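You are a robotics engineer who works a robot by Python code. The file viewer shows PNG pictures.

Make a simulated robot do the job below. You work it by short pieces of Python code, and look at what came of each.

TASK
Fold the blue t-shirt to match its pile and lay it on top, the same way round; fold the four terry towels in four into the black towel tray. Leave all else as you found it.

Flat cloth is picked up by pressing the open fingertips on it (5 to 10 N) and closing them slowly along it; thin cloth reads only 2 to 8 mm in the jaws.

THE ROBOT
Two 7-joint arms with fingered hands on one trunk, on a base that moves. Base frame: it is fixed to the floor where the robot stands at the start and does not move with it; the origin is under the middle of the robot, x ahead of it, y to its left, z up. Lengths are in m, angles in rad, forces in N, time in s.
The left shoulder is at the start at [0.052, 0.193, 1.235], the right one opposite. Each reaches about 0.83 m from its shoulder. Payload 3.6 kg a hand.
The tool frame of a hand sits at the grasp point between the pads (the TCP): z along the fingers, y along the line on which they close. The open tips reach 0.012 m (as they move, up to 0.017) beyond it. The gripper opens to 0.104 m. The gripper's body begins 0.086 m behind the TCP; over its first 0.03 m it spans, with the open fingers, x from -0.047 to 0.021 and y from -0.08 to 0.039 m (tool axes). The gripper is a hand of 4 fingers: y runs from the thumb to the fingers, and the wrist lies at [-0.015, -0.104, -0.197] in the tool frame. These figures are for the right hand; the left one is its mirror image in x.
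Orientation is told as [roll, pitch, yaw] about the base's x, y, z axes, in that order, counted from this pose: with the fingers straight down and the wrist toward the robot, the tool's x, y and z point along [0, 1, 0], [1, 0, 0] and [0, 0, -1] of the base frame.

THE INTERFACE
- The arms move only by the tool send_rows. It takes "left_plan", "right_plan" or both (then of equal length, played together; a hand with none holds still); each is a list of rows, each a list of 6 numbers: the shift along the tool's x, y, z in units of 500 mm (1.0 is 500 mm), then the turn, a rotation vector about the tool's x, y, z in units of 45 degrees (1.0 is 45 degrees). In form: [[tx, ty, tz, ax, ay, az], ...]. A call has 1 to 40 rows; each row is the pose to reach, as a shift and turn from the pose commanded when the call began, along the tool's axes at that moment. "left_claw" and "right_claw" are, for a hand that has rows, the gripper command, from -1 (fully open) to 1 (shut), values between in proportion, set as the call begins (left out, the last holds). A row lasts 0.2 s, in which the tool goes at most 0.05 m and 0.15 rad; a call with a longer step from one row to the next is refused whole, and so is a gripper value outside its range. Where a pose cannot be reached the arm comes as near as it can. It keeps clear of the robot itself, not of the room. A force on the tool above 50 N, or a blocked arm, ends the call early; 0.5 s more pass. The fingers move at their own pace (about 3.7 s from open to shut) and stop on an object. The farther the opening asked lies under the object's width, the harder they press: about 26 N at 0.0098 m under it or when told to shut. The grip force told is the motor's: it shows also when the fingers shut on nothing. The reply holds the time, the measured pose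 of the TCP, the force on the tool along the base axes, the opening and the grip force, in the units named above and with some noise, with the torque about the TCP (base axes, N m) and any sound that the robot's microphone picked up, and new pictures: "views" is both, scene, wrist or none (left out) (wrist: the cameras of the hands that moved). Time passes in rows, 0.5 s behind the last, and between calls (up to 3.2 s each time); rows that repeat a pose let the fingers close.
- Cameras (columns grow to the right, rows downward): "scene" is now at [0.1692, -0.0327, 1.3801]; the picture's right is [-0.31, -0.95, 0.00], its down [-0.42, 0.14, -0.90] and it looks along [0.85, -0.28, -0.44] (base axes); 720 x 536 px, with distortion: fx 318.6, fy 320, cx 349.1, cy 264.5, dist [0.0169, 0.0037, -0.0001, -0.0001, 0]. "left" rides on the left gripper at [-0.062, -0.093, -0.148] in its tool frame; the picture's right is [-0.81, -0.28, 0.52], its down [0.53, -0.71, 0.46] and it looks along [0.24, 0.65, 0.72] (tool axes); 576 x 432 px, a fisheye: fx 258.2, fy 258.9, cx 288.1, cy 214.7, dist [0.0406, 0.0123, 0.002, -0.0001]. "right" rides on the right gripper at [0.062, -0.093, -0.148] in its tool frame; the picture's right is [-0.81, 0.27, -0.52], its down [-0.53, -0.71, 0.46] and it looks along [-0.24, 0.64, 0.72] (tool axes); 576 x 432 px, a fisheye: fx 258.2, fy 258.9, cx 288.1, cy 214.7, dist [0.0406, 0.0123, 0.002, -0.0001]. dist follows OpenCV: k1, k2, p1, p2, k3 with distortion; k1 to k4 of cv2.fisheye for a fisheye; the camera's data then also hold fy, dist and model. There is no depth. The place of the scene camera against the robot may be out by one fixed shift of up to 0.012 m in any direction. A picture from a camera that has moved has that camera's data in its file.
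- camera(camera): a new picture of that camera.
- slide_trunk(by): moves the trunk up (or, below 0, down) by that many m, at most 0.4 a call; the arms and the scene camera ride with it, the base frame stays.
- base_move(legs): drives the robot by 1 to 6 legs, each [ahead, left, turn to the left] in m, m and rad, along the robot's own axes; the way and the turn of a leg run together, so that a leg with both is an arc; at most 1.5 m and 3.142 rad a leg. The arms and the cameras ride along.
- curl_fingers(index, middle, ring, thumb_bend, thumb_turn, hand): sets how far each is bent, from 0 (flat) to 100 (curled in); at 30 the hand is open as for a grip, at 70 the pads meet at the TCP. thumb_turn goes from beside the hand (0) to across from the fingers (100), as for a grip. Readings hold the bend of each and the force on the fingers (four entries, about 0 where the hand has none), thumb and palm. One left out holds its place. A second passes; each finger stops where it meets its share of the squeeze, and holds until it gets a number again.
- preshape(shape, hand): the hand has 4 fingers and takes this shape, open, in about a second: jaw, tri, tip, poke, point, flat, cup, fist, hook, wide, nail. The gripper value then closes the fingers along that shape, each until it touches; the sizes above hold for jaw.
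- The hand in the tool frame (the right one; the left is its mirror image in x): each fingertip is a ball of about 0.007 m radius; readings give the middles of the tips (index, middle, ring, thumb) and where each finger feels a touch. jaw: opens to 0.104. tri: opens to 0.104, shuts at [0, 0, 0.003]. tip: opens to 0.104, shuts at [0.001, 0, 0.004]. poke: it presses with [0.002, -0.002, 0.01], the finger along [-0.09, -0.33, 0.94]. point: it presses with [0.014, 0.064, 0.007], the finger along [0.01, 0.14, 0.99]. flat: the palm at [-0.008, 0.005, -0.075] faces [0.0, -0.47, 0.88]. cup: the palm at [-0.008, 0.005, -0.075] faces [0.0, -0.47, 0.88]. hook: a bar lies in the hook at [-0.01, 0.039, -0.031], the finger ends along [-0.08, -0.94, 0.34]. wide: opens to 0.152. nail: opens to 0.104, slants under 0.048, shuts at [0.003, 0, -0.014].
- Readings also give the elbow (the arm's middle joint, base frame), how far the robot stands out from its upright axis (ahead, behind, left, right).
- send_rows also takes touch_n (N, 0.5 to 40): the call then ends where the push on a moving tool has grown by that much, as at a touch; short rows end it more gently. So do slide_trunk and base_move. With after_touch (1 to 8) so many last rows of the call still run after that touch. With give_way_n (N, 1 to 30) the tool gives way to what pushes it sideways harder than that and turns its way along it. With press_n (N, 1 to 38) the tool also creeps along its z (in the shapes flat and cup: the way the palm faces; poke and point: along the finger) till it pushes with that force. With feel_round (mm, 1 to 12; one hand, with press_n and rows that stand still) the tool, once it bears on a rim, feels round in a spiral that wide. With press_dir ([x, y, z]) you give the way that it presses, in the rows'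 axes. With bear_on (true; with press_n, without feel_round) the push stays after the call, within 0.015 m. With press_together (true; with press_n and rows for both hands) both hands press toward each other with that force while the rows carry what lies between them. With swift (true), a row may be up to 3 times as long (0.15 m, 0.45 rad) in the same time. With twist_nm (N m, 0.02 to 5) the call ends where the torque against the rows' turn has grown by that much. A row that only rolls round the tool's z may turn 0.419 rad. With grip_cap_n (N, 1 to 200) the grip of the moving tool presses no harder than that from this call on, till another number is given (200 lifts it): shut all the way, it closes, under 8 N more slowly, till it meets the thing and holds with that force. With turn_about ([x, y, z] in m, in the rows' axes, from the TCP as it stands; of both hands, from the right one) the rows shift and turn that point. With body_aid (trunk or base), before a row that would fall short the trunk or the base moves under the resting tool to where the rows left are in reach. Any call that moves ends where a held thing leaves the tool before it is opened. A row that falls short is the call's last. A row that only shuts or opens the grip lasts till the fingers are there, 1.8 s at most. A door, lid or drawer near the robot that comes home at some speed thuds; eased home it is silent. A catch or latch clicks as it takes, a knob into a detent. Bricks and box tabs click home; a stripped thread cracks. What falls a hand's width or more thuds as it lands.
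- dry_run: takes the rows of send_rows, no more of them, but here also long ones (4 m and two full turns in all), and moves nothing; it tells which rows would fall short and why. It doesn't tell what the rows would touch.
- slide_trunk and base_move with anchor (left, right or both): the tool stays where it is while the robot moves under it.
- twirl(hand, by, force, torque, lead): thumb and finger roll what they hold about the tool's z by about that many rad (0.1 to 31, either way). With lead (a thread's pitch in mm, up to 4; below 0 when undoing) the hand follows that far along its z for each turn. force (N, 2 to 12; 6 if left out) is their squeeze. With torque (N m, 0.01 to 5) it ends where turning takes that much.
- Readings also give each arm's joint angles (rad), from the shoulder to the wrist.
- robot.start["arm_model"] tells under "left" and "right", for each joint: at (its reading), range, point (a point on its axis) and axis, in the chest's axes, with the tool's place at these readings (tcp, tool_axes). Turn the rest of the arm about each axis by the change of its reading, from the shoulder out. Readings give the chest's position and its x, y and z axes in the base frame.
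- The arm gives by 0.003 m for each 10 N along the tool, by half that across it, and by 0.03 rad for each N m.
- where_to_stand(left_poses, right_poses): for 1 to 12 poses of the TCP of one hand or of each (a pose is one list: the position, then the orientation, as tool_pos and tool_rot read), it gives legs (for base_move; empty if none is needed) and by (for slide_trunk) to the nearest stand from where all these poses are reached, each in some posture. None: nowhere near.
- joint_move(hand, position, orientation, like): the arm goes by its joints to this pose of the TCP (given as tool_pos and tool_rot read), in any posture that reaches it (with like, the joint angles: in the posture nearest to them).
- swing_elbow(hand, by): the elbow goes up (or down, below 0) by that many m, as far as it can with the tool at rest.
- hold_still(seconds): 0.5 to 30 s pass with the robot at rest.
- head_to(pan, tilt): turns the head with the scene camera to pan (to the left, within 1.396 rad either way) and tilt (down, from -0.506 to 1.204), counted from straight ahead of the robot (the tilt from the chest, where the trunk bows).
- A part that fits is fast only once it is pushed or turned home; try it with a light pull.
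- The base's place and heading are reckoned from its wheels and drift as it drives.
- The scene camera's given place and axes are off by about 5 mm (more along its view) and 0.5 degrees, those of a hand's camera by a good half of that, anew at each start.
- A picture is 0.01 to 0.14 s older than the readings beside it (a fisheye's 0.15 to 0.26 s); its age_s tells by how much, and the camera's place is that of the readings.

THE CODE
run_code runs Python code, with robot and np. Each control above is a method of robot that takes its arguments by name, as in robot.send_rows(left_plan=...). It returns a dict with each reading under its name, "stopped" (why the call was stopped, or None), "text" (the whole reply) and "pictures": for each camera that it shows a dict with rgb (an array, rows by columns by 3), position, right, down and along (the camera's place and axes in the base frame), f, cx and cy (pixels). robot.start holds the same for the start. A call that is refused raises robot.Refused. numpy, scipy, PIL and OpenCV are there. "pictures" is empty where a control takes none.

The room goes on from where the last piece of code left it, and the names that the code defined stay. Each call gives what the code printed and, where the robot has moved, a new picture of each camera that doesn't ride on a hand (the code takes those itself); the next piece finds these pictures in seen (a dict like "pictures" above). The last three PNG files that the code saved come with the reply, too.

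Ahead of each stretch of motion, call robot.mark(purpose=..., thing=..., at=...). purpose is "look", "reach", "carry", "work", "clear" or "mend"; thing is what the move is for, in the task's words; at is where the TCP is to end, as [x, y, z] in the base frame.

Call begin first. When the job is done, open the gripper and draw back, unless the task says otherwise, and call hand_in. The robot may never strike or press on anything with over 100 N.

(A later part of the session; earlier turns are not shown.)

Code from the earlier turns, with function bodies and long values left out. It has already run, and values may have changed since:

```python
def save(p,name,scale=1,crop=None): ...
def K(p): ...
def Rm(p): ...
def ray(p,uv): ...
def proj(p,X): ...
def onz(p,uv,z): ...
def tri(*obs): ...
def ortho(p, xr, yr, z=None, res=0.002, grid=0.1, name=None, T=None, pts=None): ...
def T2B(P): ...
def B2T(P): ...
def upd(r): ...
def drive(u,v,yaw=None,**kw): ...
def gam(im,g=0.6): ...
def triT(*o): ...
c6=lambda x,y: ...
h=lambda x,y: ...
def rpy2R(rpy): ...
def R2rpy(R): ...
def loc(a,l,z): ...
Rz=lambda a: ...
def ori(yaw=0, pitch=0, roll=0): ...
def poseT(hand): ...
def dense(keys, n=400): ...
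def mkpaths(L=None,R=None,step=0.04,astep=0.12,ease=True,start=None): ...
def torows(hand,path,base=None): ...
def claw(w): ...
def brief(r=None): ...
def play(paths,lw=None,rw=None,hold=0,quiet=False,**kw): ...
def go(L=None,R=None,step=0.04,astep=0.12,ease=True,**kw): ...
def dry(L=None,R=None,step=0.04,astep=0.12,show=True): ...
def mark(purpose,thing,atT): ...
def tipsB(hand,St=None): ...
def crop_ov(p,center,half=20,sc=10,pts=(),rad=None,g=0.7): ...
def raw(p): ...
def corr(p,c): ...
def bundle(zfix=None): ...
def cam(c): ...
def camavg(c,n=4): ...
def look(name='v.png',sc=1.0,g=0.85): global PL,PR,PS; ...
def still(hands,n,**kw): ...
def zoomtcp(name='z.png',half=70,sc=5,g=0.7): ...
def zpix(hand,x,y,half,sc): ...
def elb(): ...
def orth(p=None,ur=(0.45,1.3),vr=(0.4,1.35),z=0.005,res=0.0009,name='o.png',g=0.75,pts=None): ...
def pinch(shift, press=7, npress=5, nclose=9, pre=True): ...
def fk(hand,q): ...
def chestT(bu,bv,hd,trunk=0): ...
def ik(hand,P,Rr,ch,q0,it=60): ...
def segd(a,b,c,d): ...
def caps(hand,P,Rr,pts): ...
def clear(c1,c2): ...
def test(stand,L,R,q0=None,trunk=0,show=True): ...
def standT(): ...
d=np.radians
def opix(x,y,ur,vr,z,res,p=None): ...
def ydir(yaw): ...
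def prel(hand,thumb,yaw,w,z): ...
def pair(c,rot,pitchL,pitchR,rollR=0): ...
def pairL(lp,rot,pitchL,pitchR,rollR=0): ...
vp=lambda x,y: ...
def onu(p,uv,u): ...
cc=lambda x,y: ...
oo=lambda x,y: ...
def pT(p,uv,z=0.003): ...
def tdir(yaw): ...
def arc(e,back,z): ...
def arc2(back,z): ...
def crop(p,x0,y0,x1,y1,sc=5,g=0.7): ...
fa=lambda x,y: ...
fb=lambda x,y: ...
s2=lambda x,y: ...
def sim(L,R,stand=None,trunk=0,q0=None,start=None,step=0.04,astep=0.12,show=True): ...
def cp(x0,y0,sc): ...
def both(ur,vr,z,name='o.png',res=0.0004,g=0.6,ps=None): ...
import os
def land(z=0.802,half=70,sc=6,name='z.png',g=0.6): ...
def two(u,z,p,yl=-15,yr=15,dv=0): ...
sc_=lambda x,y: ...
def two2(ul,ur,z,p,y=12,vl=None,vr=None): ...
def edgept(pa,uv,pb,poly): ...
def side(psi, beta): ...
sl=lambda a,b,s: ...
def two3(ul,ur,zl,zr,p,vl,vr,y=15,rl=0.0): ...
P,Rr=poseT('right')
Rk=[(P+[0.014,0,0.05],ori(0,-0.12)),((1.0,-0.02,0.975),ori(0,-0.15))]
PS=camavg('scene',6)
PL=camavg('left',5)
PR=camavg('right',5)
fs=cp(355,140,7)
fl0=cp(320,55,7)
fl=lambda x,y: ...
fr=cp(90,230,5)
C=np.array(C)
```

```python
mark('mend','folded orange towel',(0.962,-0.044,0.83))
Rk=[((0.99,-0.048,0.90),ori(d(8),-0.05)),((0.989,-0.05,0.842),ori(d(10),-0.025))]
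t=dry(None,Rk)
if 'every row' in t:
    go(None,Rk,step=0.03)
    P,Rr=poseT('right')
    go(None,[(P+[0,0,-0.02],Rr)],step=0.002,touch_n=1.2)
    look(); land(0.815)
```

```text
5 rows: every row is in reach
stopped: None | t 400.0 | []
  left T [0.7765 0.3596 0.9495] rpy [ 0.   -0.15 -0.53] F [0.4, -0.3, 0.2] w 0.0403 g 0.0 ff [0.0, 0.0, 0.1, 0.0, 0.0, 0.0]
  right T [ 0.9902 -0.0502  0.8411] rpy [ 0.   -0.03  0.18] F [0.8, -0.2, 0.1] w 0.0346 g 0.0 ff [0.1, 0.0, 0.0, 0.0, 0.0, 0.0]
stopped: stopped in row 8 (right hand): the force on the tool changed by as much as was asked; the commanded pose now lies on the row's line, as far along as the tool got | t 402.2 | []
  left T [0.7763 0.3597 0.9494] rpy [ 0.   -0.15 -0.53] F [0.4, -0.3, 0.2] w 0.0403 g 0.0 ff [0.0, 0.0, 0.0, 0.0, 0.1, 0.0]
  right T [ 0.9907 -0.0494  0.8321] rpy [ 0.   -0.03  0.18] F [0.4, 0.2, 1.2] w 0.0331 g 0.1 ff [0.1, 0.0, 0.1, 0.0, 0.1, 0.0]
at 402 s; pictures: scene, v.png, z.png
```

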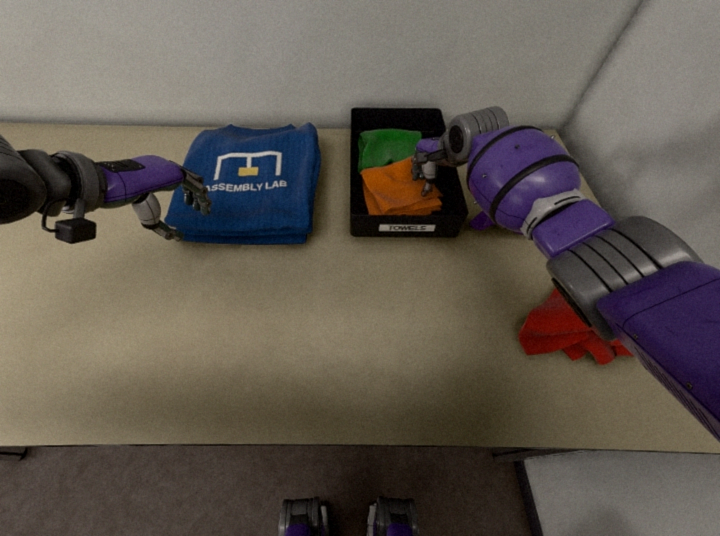

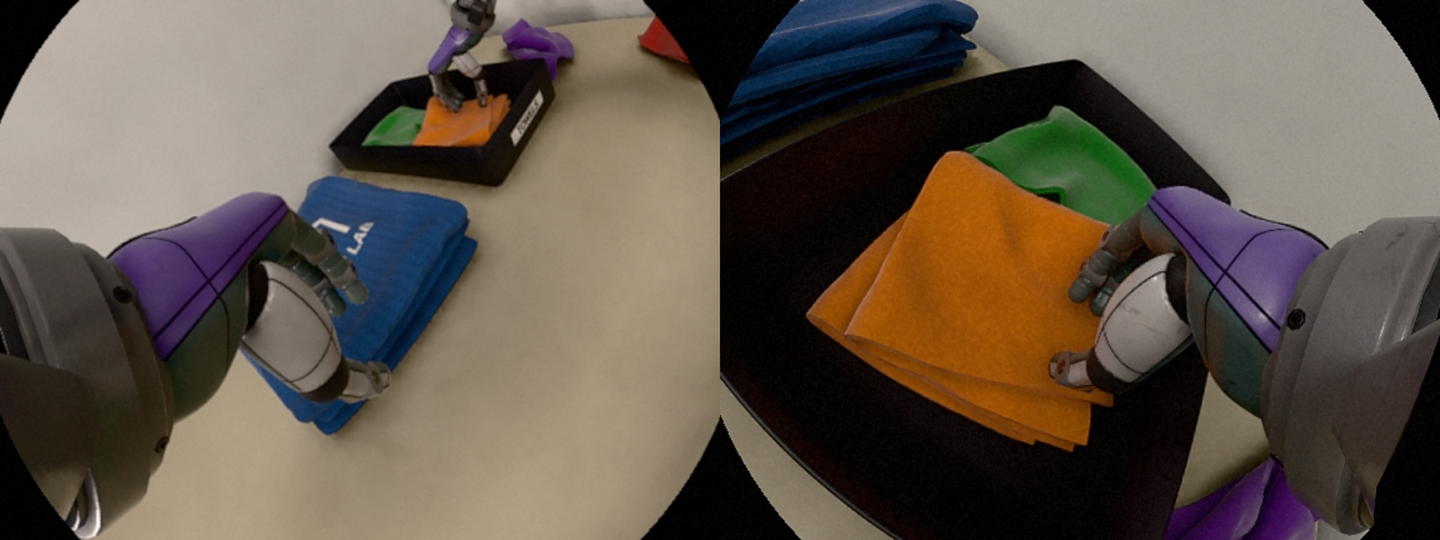

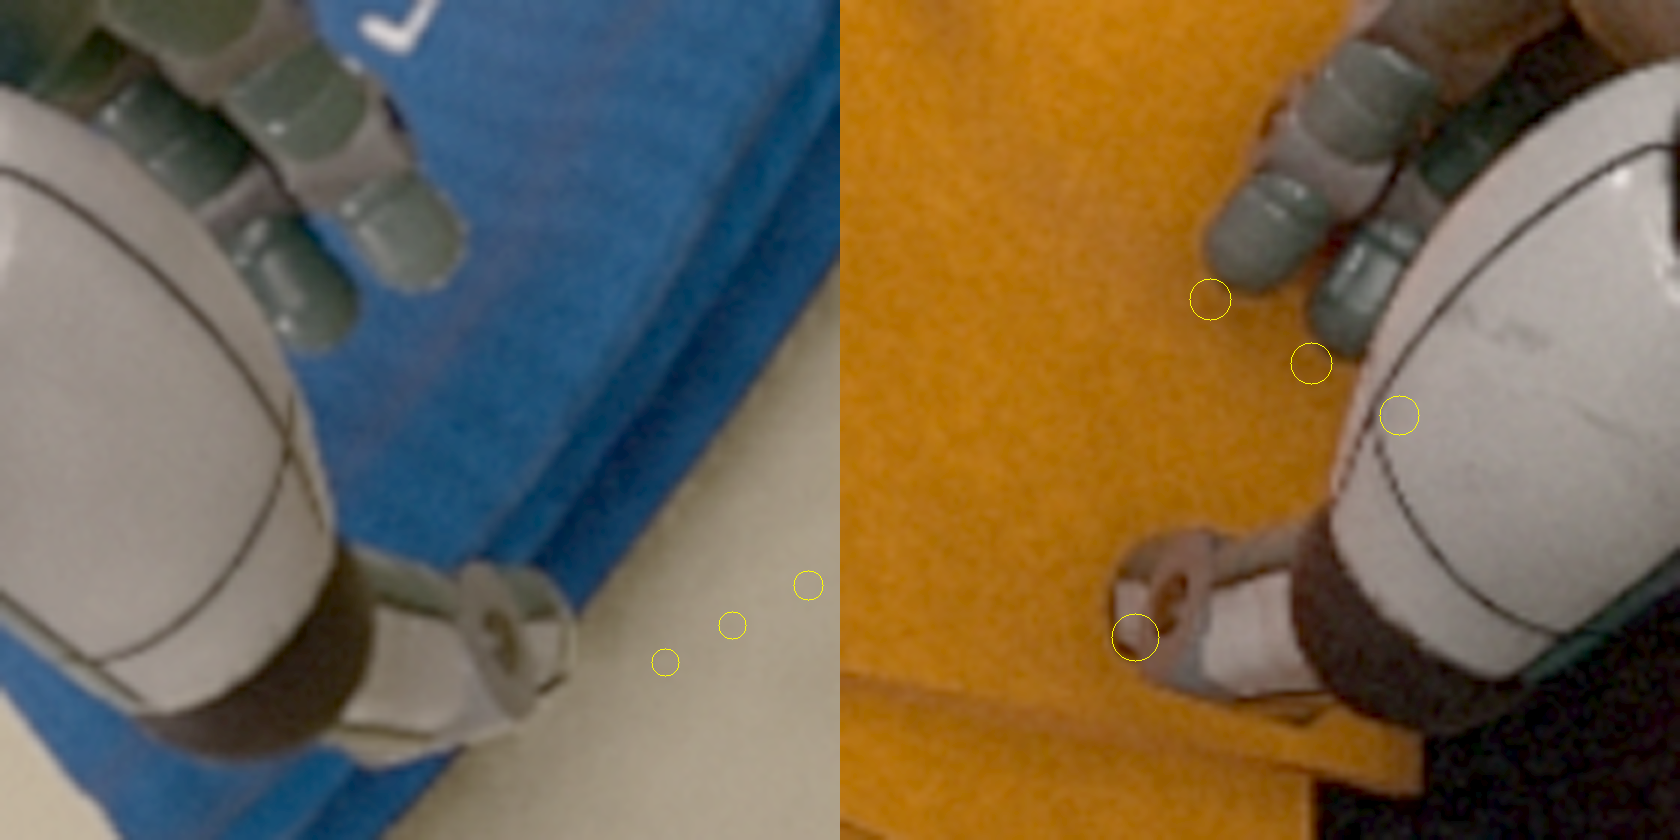

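```python
P,Rr=poseT('right')
go(None,[(P+[-0.026,0.009,-0.0005],ori(d(0),-0.025))],step=0.005)
look()
both((0.85,1.15),(-0.15,0.15),0.015,res=0.0005,ps=(PR,PS)); os.remove('_t.png')
```

```text
stopped: None | t 404.1 | []
  left T [0.7764 0.3597 0.9494] rpy [ 0.   -0.15 -0.53] F [0.5, -0.2, 0.4] w 0.0403 g 0.0 ff [0.1, 0.1, 0.1, 0.0, 0.0, 0.0]
  right T [ 0.9636 -0.0406  0.832 ] rpy [ 0.   -0.02 -0.01] F [0.9, 0.0, 1.0] w 0.0349 g 0.0 ff [0.1, 0.0, 0.1, 0.0, 0.1, 0.0]
at 404 s; pictures: scene, v.png, o.png
```

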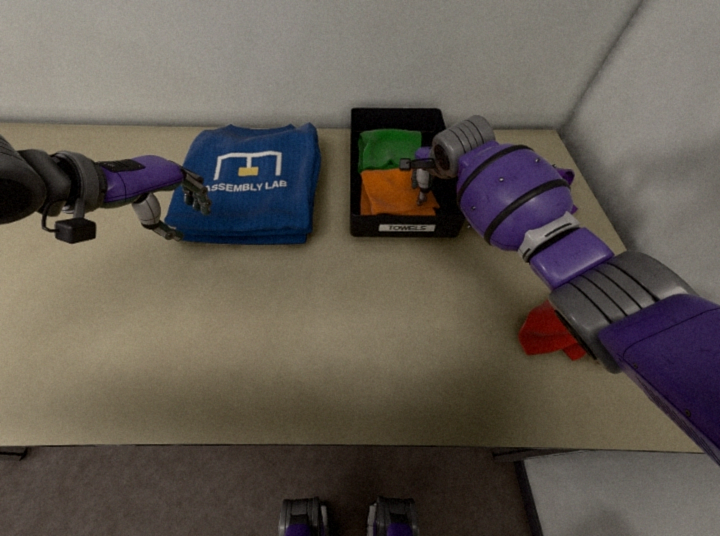

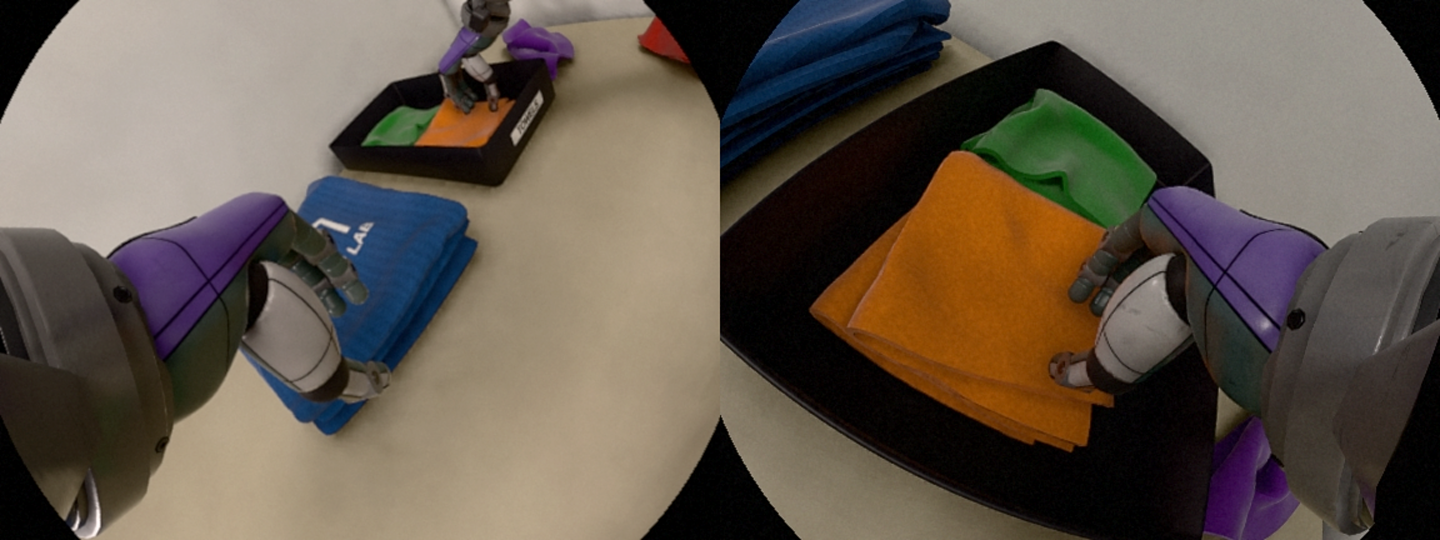

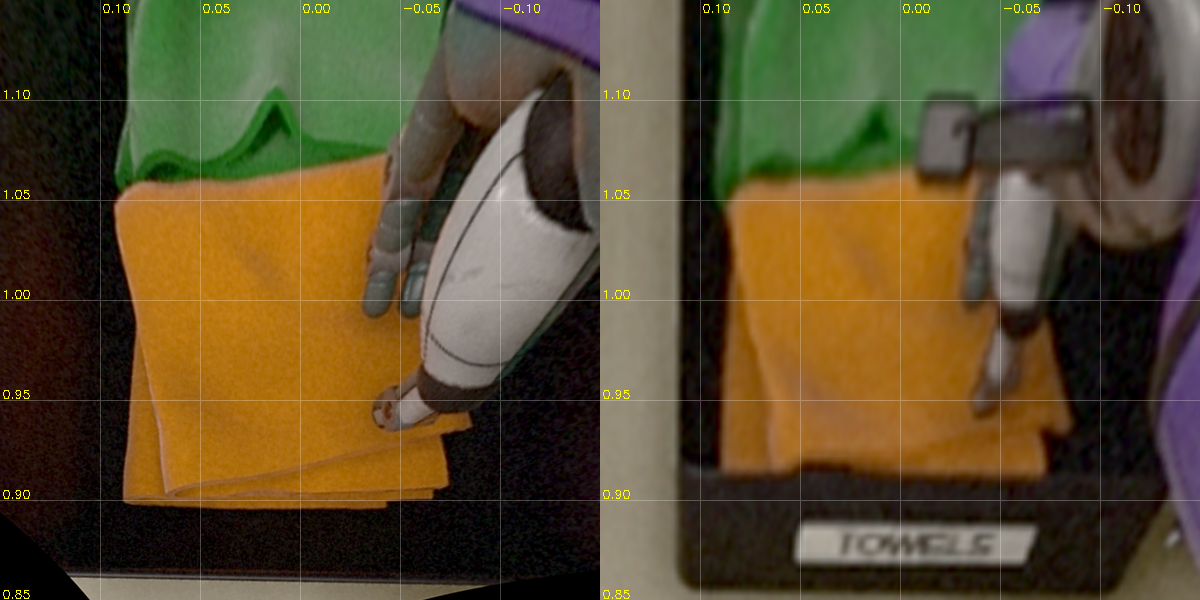

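```python
P,Rr=poseT('right')
Rk=[(P+[0,0.004,0.022],Rr),((0.95,0.032,0.858),ori(d(8),-0.03,0.08)),((0.948,0.045,0.8345),ori(d(9),-0.03,0.08))]
mark('mend','folded orange towel',(0.946,0.078,0.8345))
go(None,Rk,step=0.02); look(); land(0.818)
```

```text
stopped: None | t 406.1 | []
  left T [0.7764 0.3596 0.9495] rpy [ 0.   -0.15 -0.53] F [0.6, -0.4, 0.1] w 0.0403 g 0.1 ff [0.0, 0.0, 0.0, 0.0, 0.0, 0.1]
  right T [0.948  0.0449 0.8341] rpy [ 0.07 -0.03  0.16] F [0.8, 0.2, 0.3] w 0.0349 g 0.1 ff [0.0, 0.1, 0.0, 0.1, 0.0, 0.0]
at 406 s; pictures: scene, v.png, z.png
```

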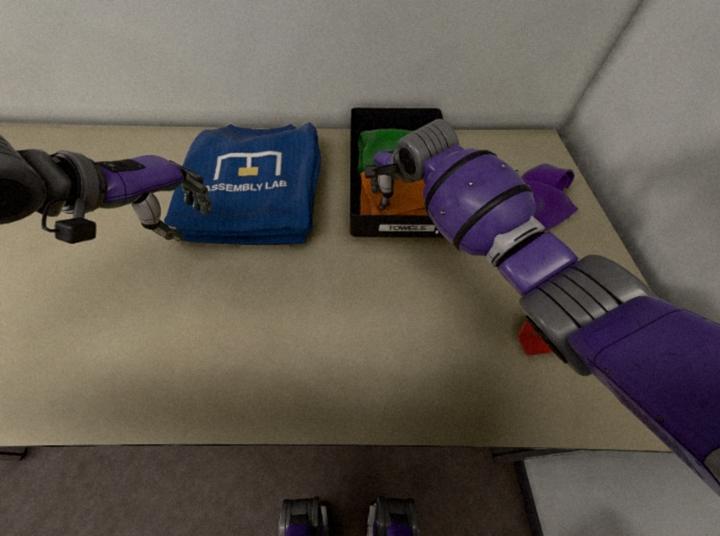

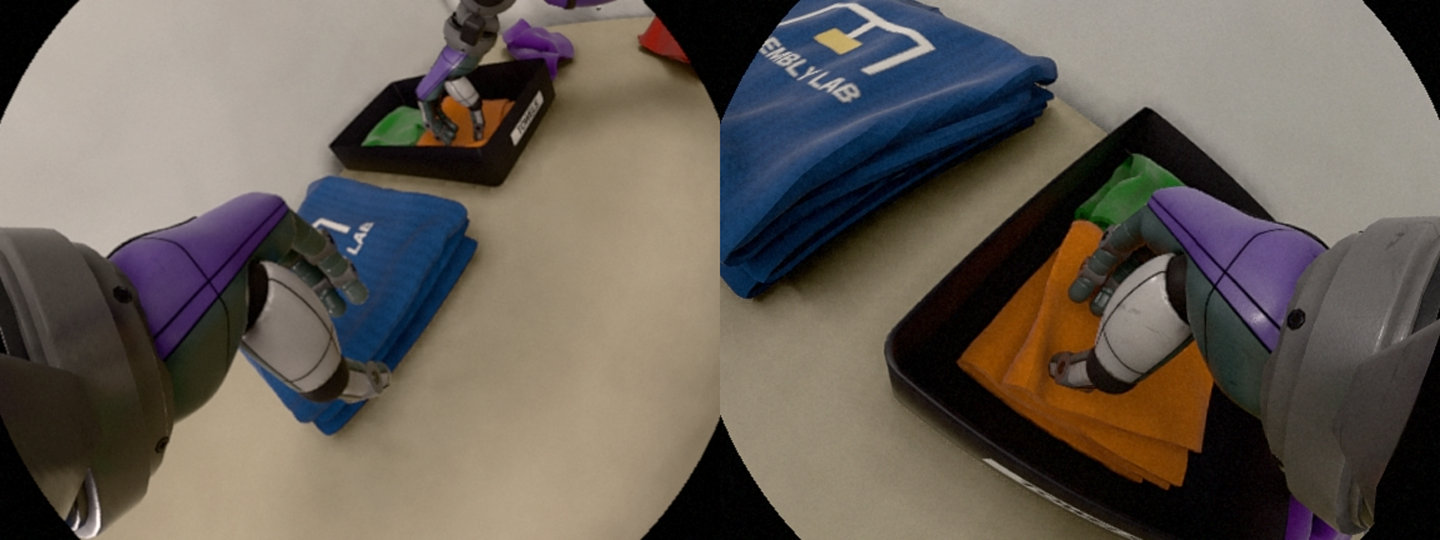

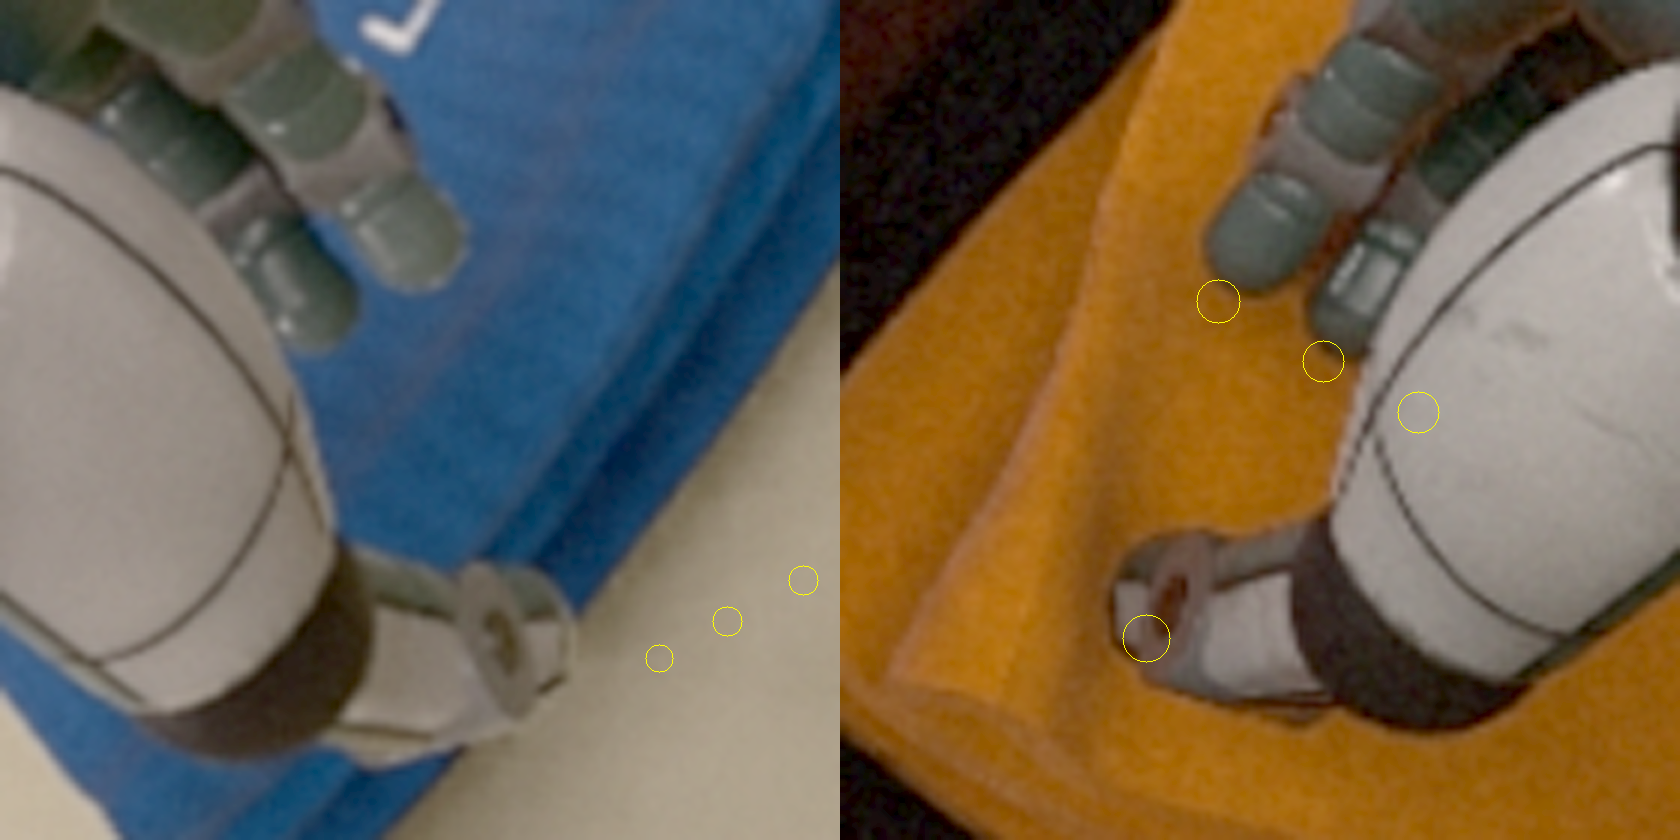

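```python
P,Rr=poseT('right')
go(None,[((0.945,0.078,0.834),ori(d(0),-0.03,0.08))],step=0.005); look()
orth(PR,(0.85,1.15),(-0.15,0.15),z=0.015,res=0.0004,name='o.png',g=0.6)
```

```text
stopped: None | t 408.1 | []
  left T [0.7764 0.3596 0.9494] rpy [ 0.   -0.15 -0.53] F [0.4, -0.3, 0.2] w 0.0403 g 0.0 ff [0.0, 0.0, 0.1, 0.0, 0.1, 0.0]
  right T [0.9456 0.0781 0.834 ] rpy [ 0.08 -0.03 -0.  ] F [0.6, -1.0, 0.7] w 0.0353 g 0.0 ff [0.1, 0.1, 0.0, 0.0, 0.1, 0.0]
at 408 s; pictures: scene, v.png, o.png
```

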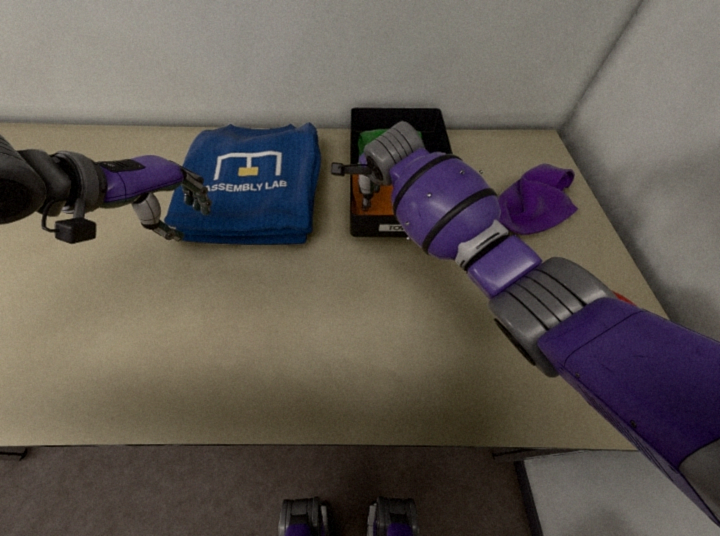

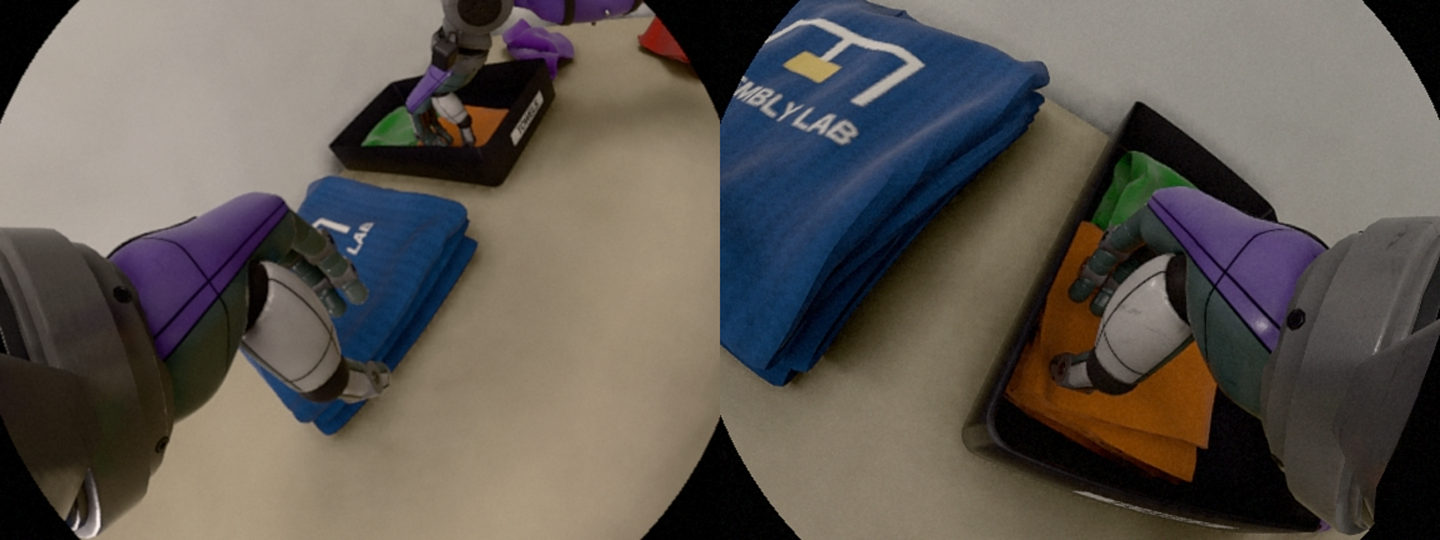

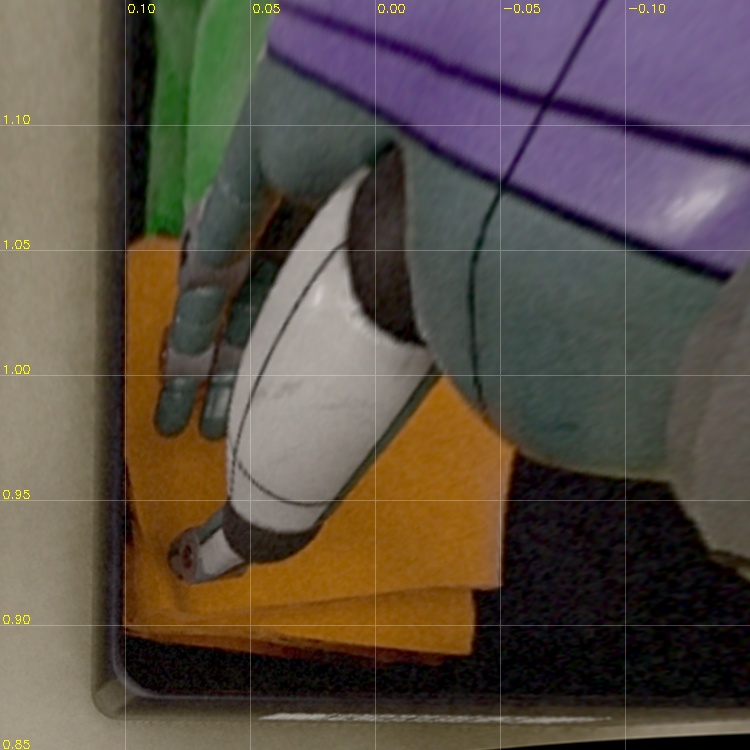

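```python
P,Rr=poseT('right')
mark('clear','folded orange towel',(0.95,-0.06,0.98))
go(None,[(P+[0,-0.002,0.03],Rr),((0.955,0.03,0.93),ori(0,-0.08)),((0.97,-0.05,0.98),ori(0,-0.12))],step=0.03); look()
PR=camavg('right',4)
both((0.85,1.15),(-0.12,0.13),0.015,res=0.0004,ps=(PR,PS)); os.remove('_t.png')
```

```text
stopped: None | t 410.2 | []
  left T [0.7765 0.3598 0.9493] rpy [ 0.   -0.15 -0.53] F [0.3, -0.2, 0.1] w 0.0403 g 0.1 ff [0.0, 0.0, 0.0, 0.0, 0.1, 0.1]
  right T [ 0.9706 -0.0508  0.9796] rpy [ 0.   -0.11  0.  ] F [0.3, 0.2, 0.1] w 0.0356 g 0.0 ff [0.0, 0.0, 0.0, 0.0, 0.0, 0.0]
at 410 s; pictures: scene, v.png, o.png
```

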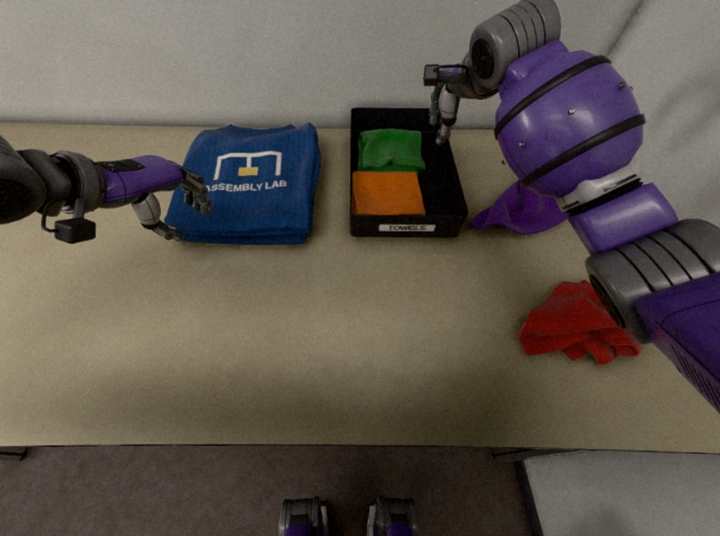

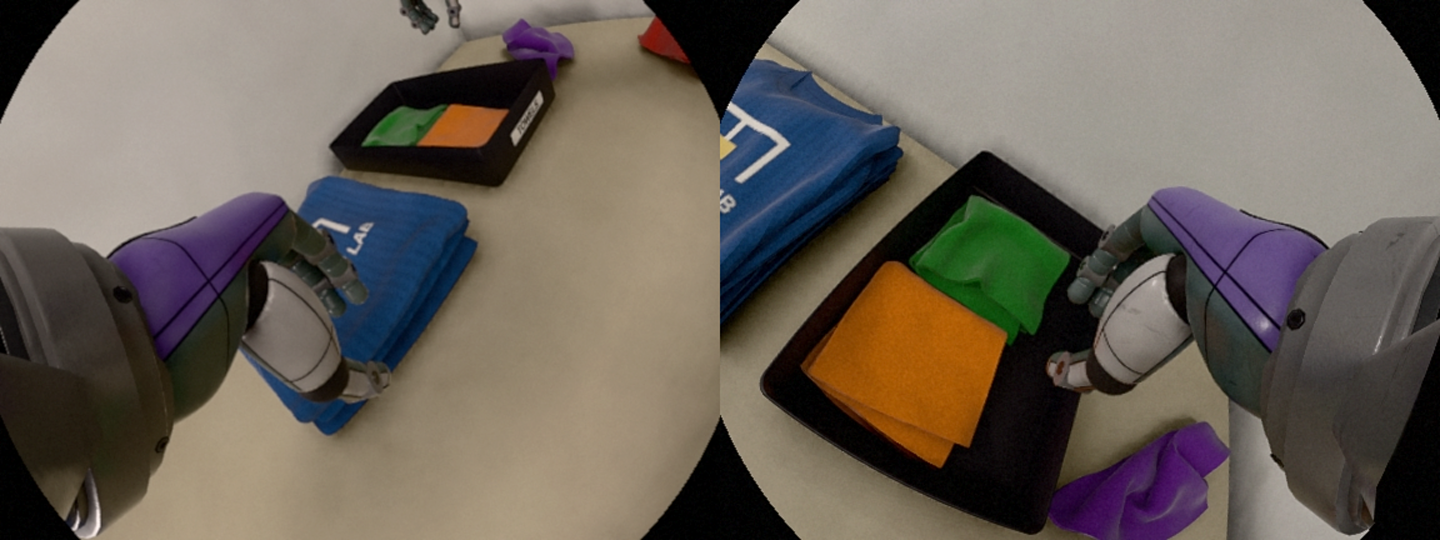

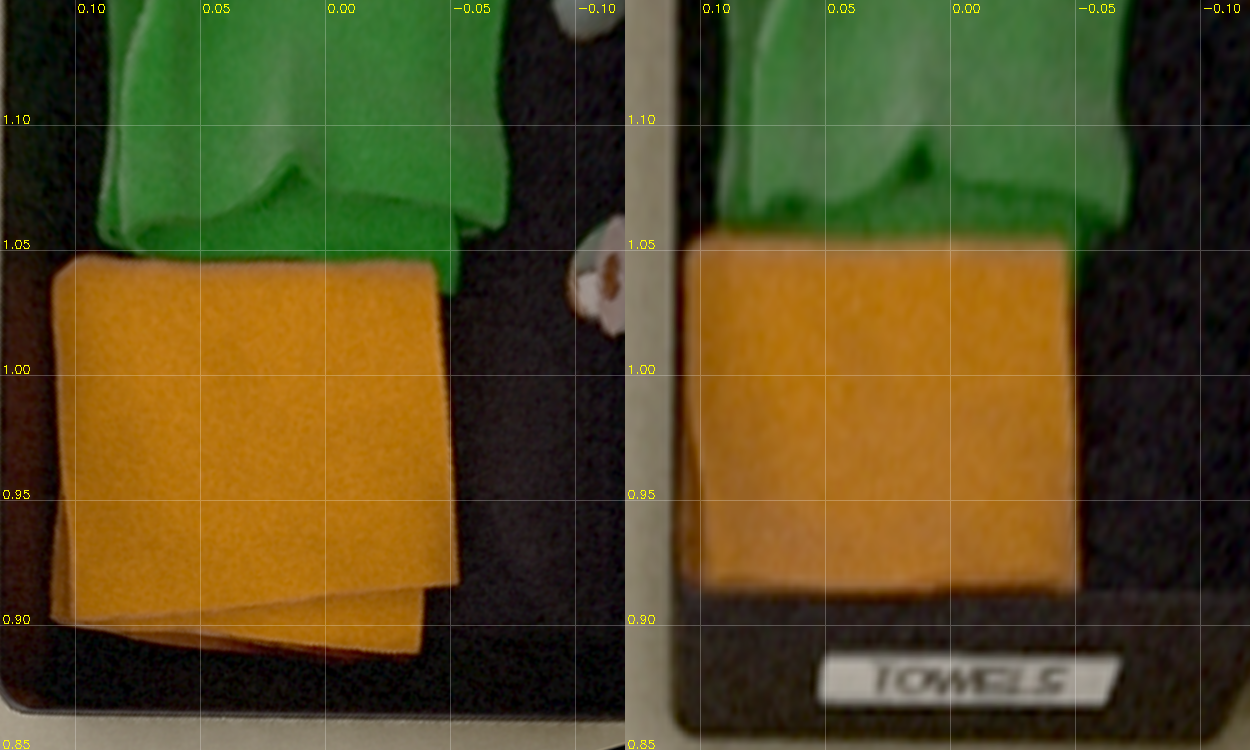

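```python
mark('reach','red towel',(0.66,-0.30,0.97))
drive(0.234,0.113)
Rk=[((0.78,-0.2,0.99),ori(d(0),-0.1)),((0.68,-0.30,0.98),ori(d(-10),-0.05))]
Lk=[((0.68,0.10,0.98),ori(d(-45),-0.15))]
t=dry(Lk,Rk); sim(Lk,Rk)
PS=camavg('scene',6); PSa=PS
save(crop(PS,490,230,650,345,9,0.6),'z.png')
```

```text
leg [-0.067 -0.     0.001] stopped None now T [0.2369 0.1127] 0.272
10 rows: every row is in reach
sim: max err [0.0002 0.0001] min clear 0.265 min elbow z [1.1007 1.0501] R elbow v min -0.36 j4 max [2.23 2.09] q end [ 1.4  0.7 -1.2  2.2  0.7 -1.2  0.6] [ 0.2  1.1  0.3  2.1  0.9 -1.3  0.5]
at 412 s; pictures: scene, z.png
```

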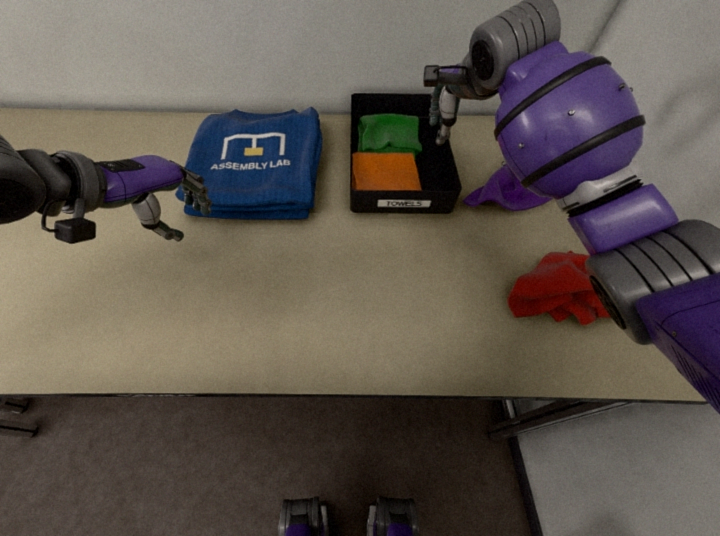

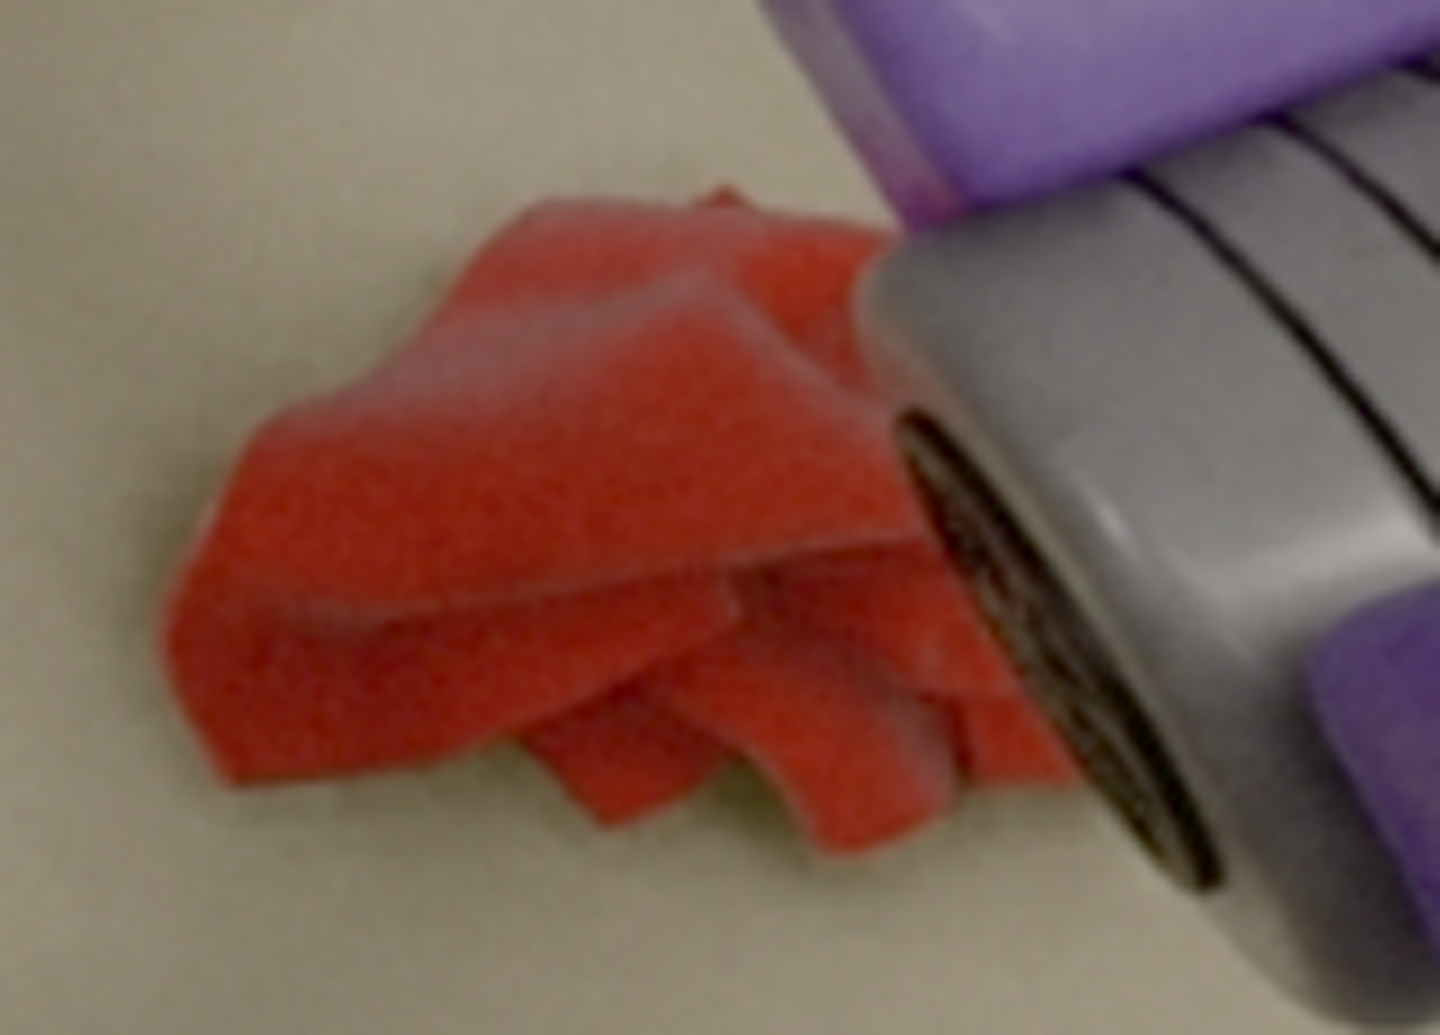

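```python
Rk=[((0.76,-0.16,0.97),ori(d(-8),-0.08)),((0.635,-0.205,0.925),ori(d(-20),-0.025))]
Lk=[((0.67,0.13,0.96),ori(d(-25),-0.2))]
t=dry(Lk,Rk); sim(Lk,Rk)
if 'every row' in t:
    mark('reach','red towel',(0.635,-0.19,0.82))
    go(Lk,Rk,rw=0.032); look(); elb()
    PR=camavg('right',5); PL=camavg('left',5)
```

```text
10 rows: every row is in reach
sim: max err [0. 0.] min clear 0.197 min elbow z [1.0682 1.0372] R elbow v min -0.33 j4 max [2.34 2.37] q end [ 1.2  0.7 -1.2  2.3  0.4 -1.4  1. ] [ 0.2  1.  -0.   2.4  0.4 -1.5  0.9]
stopped: None | t 414.1 | []
  left T [0.6692 0.1303 0.9605] rpy [ 0.   -0.2  -0.44] F [0.5, -0.5, 0.2] w 0.0403 g 0.0 ff [0.0, 0.1, 0.0, 0.0, 0.0, 0.0]
  right T [ 0.6338 -0.2057  0.9256] rpy [ 0.   -0.03 -0.35] F [0.5, 0.2, -0.2] w 0.0306 g 0.1 ff [0.0, 0.0, 0.1, 0.0, 0.0, 0.0]
  elbows T [0.488  0.4781 1.065 ] [ 0.2861 -0.3283  1.047 ]
at 414 s; pictures: scene, v.png
```

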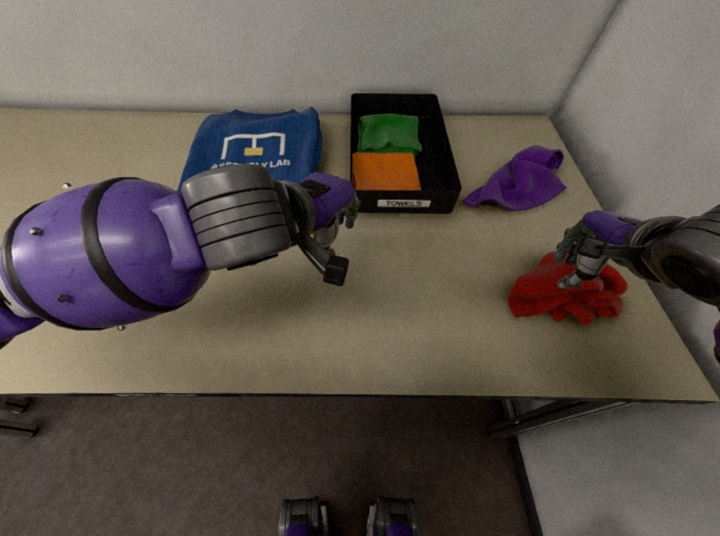

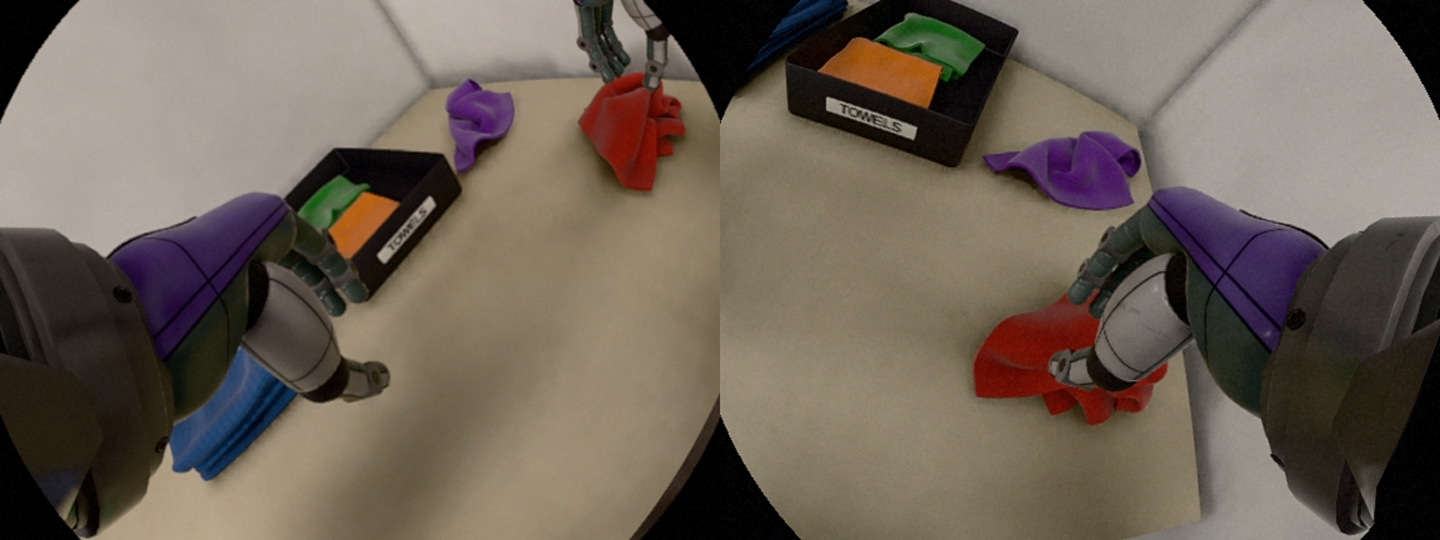

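```python
PS=camavg('scene',6)
save(np.hstack([crop(PL,450,40,560,165,6,0.5),crop(PR,190,220,370,345,6,0.5)]),'a.png'); save(crop(PS,490,230,650,345,8,0.5),'b.png')
```

```text
at 414 s; pictures: a.png, b.png
```

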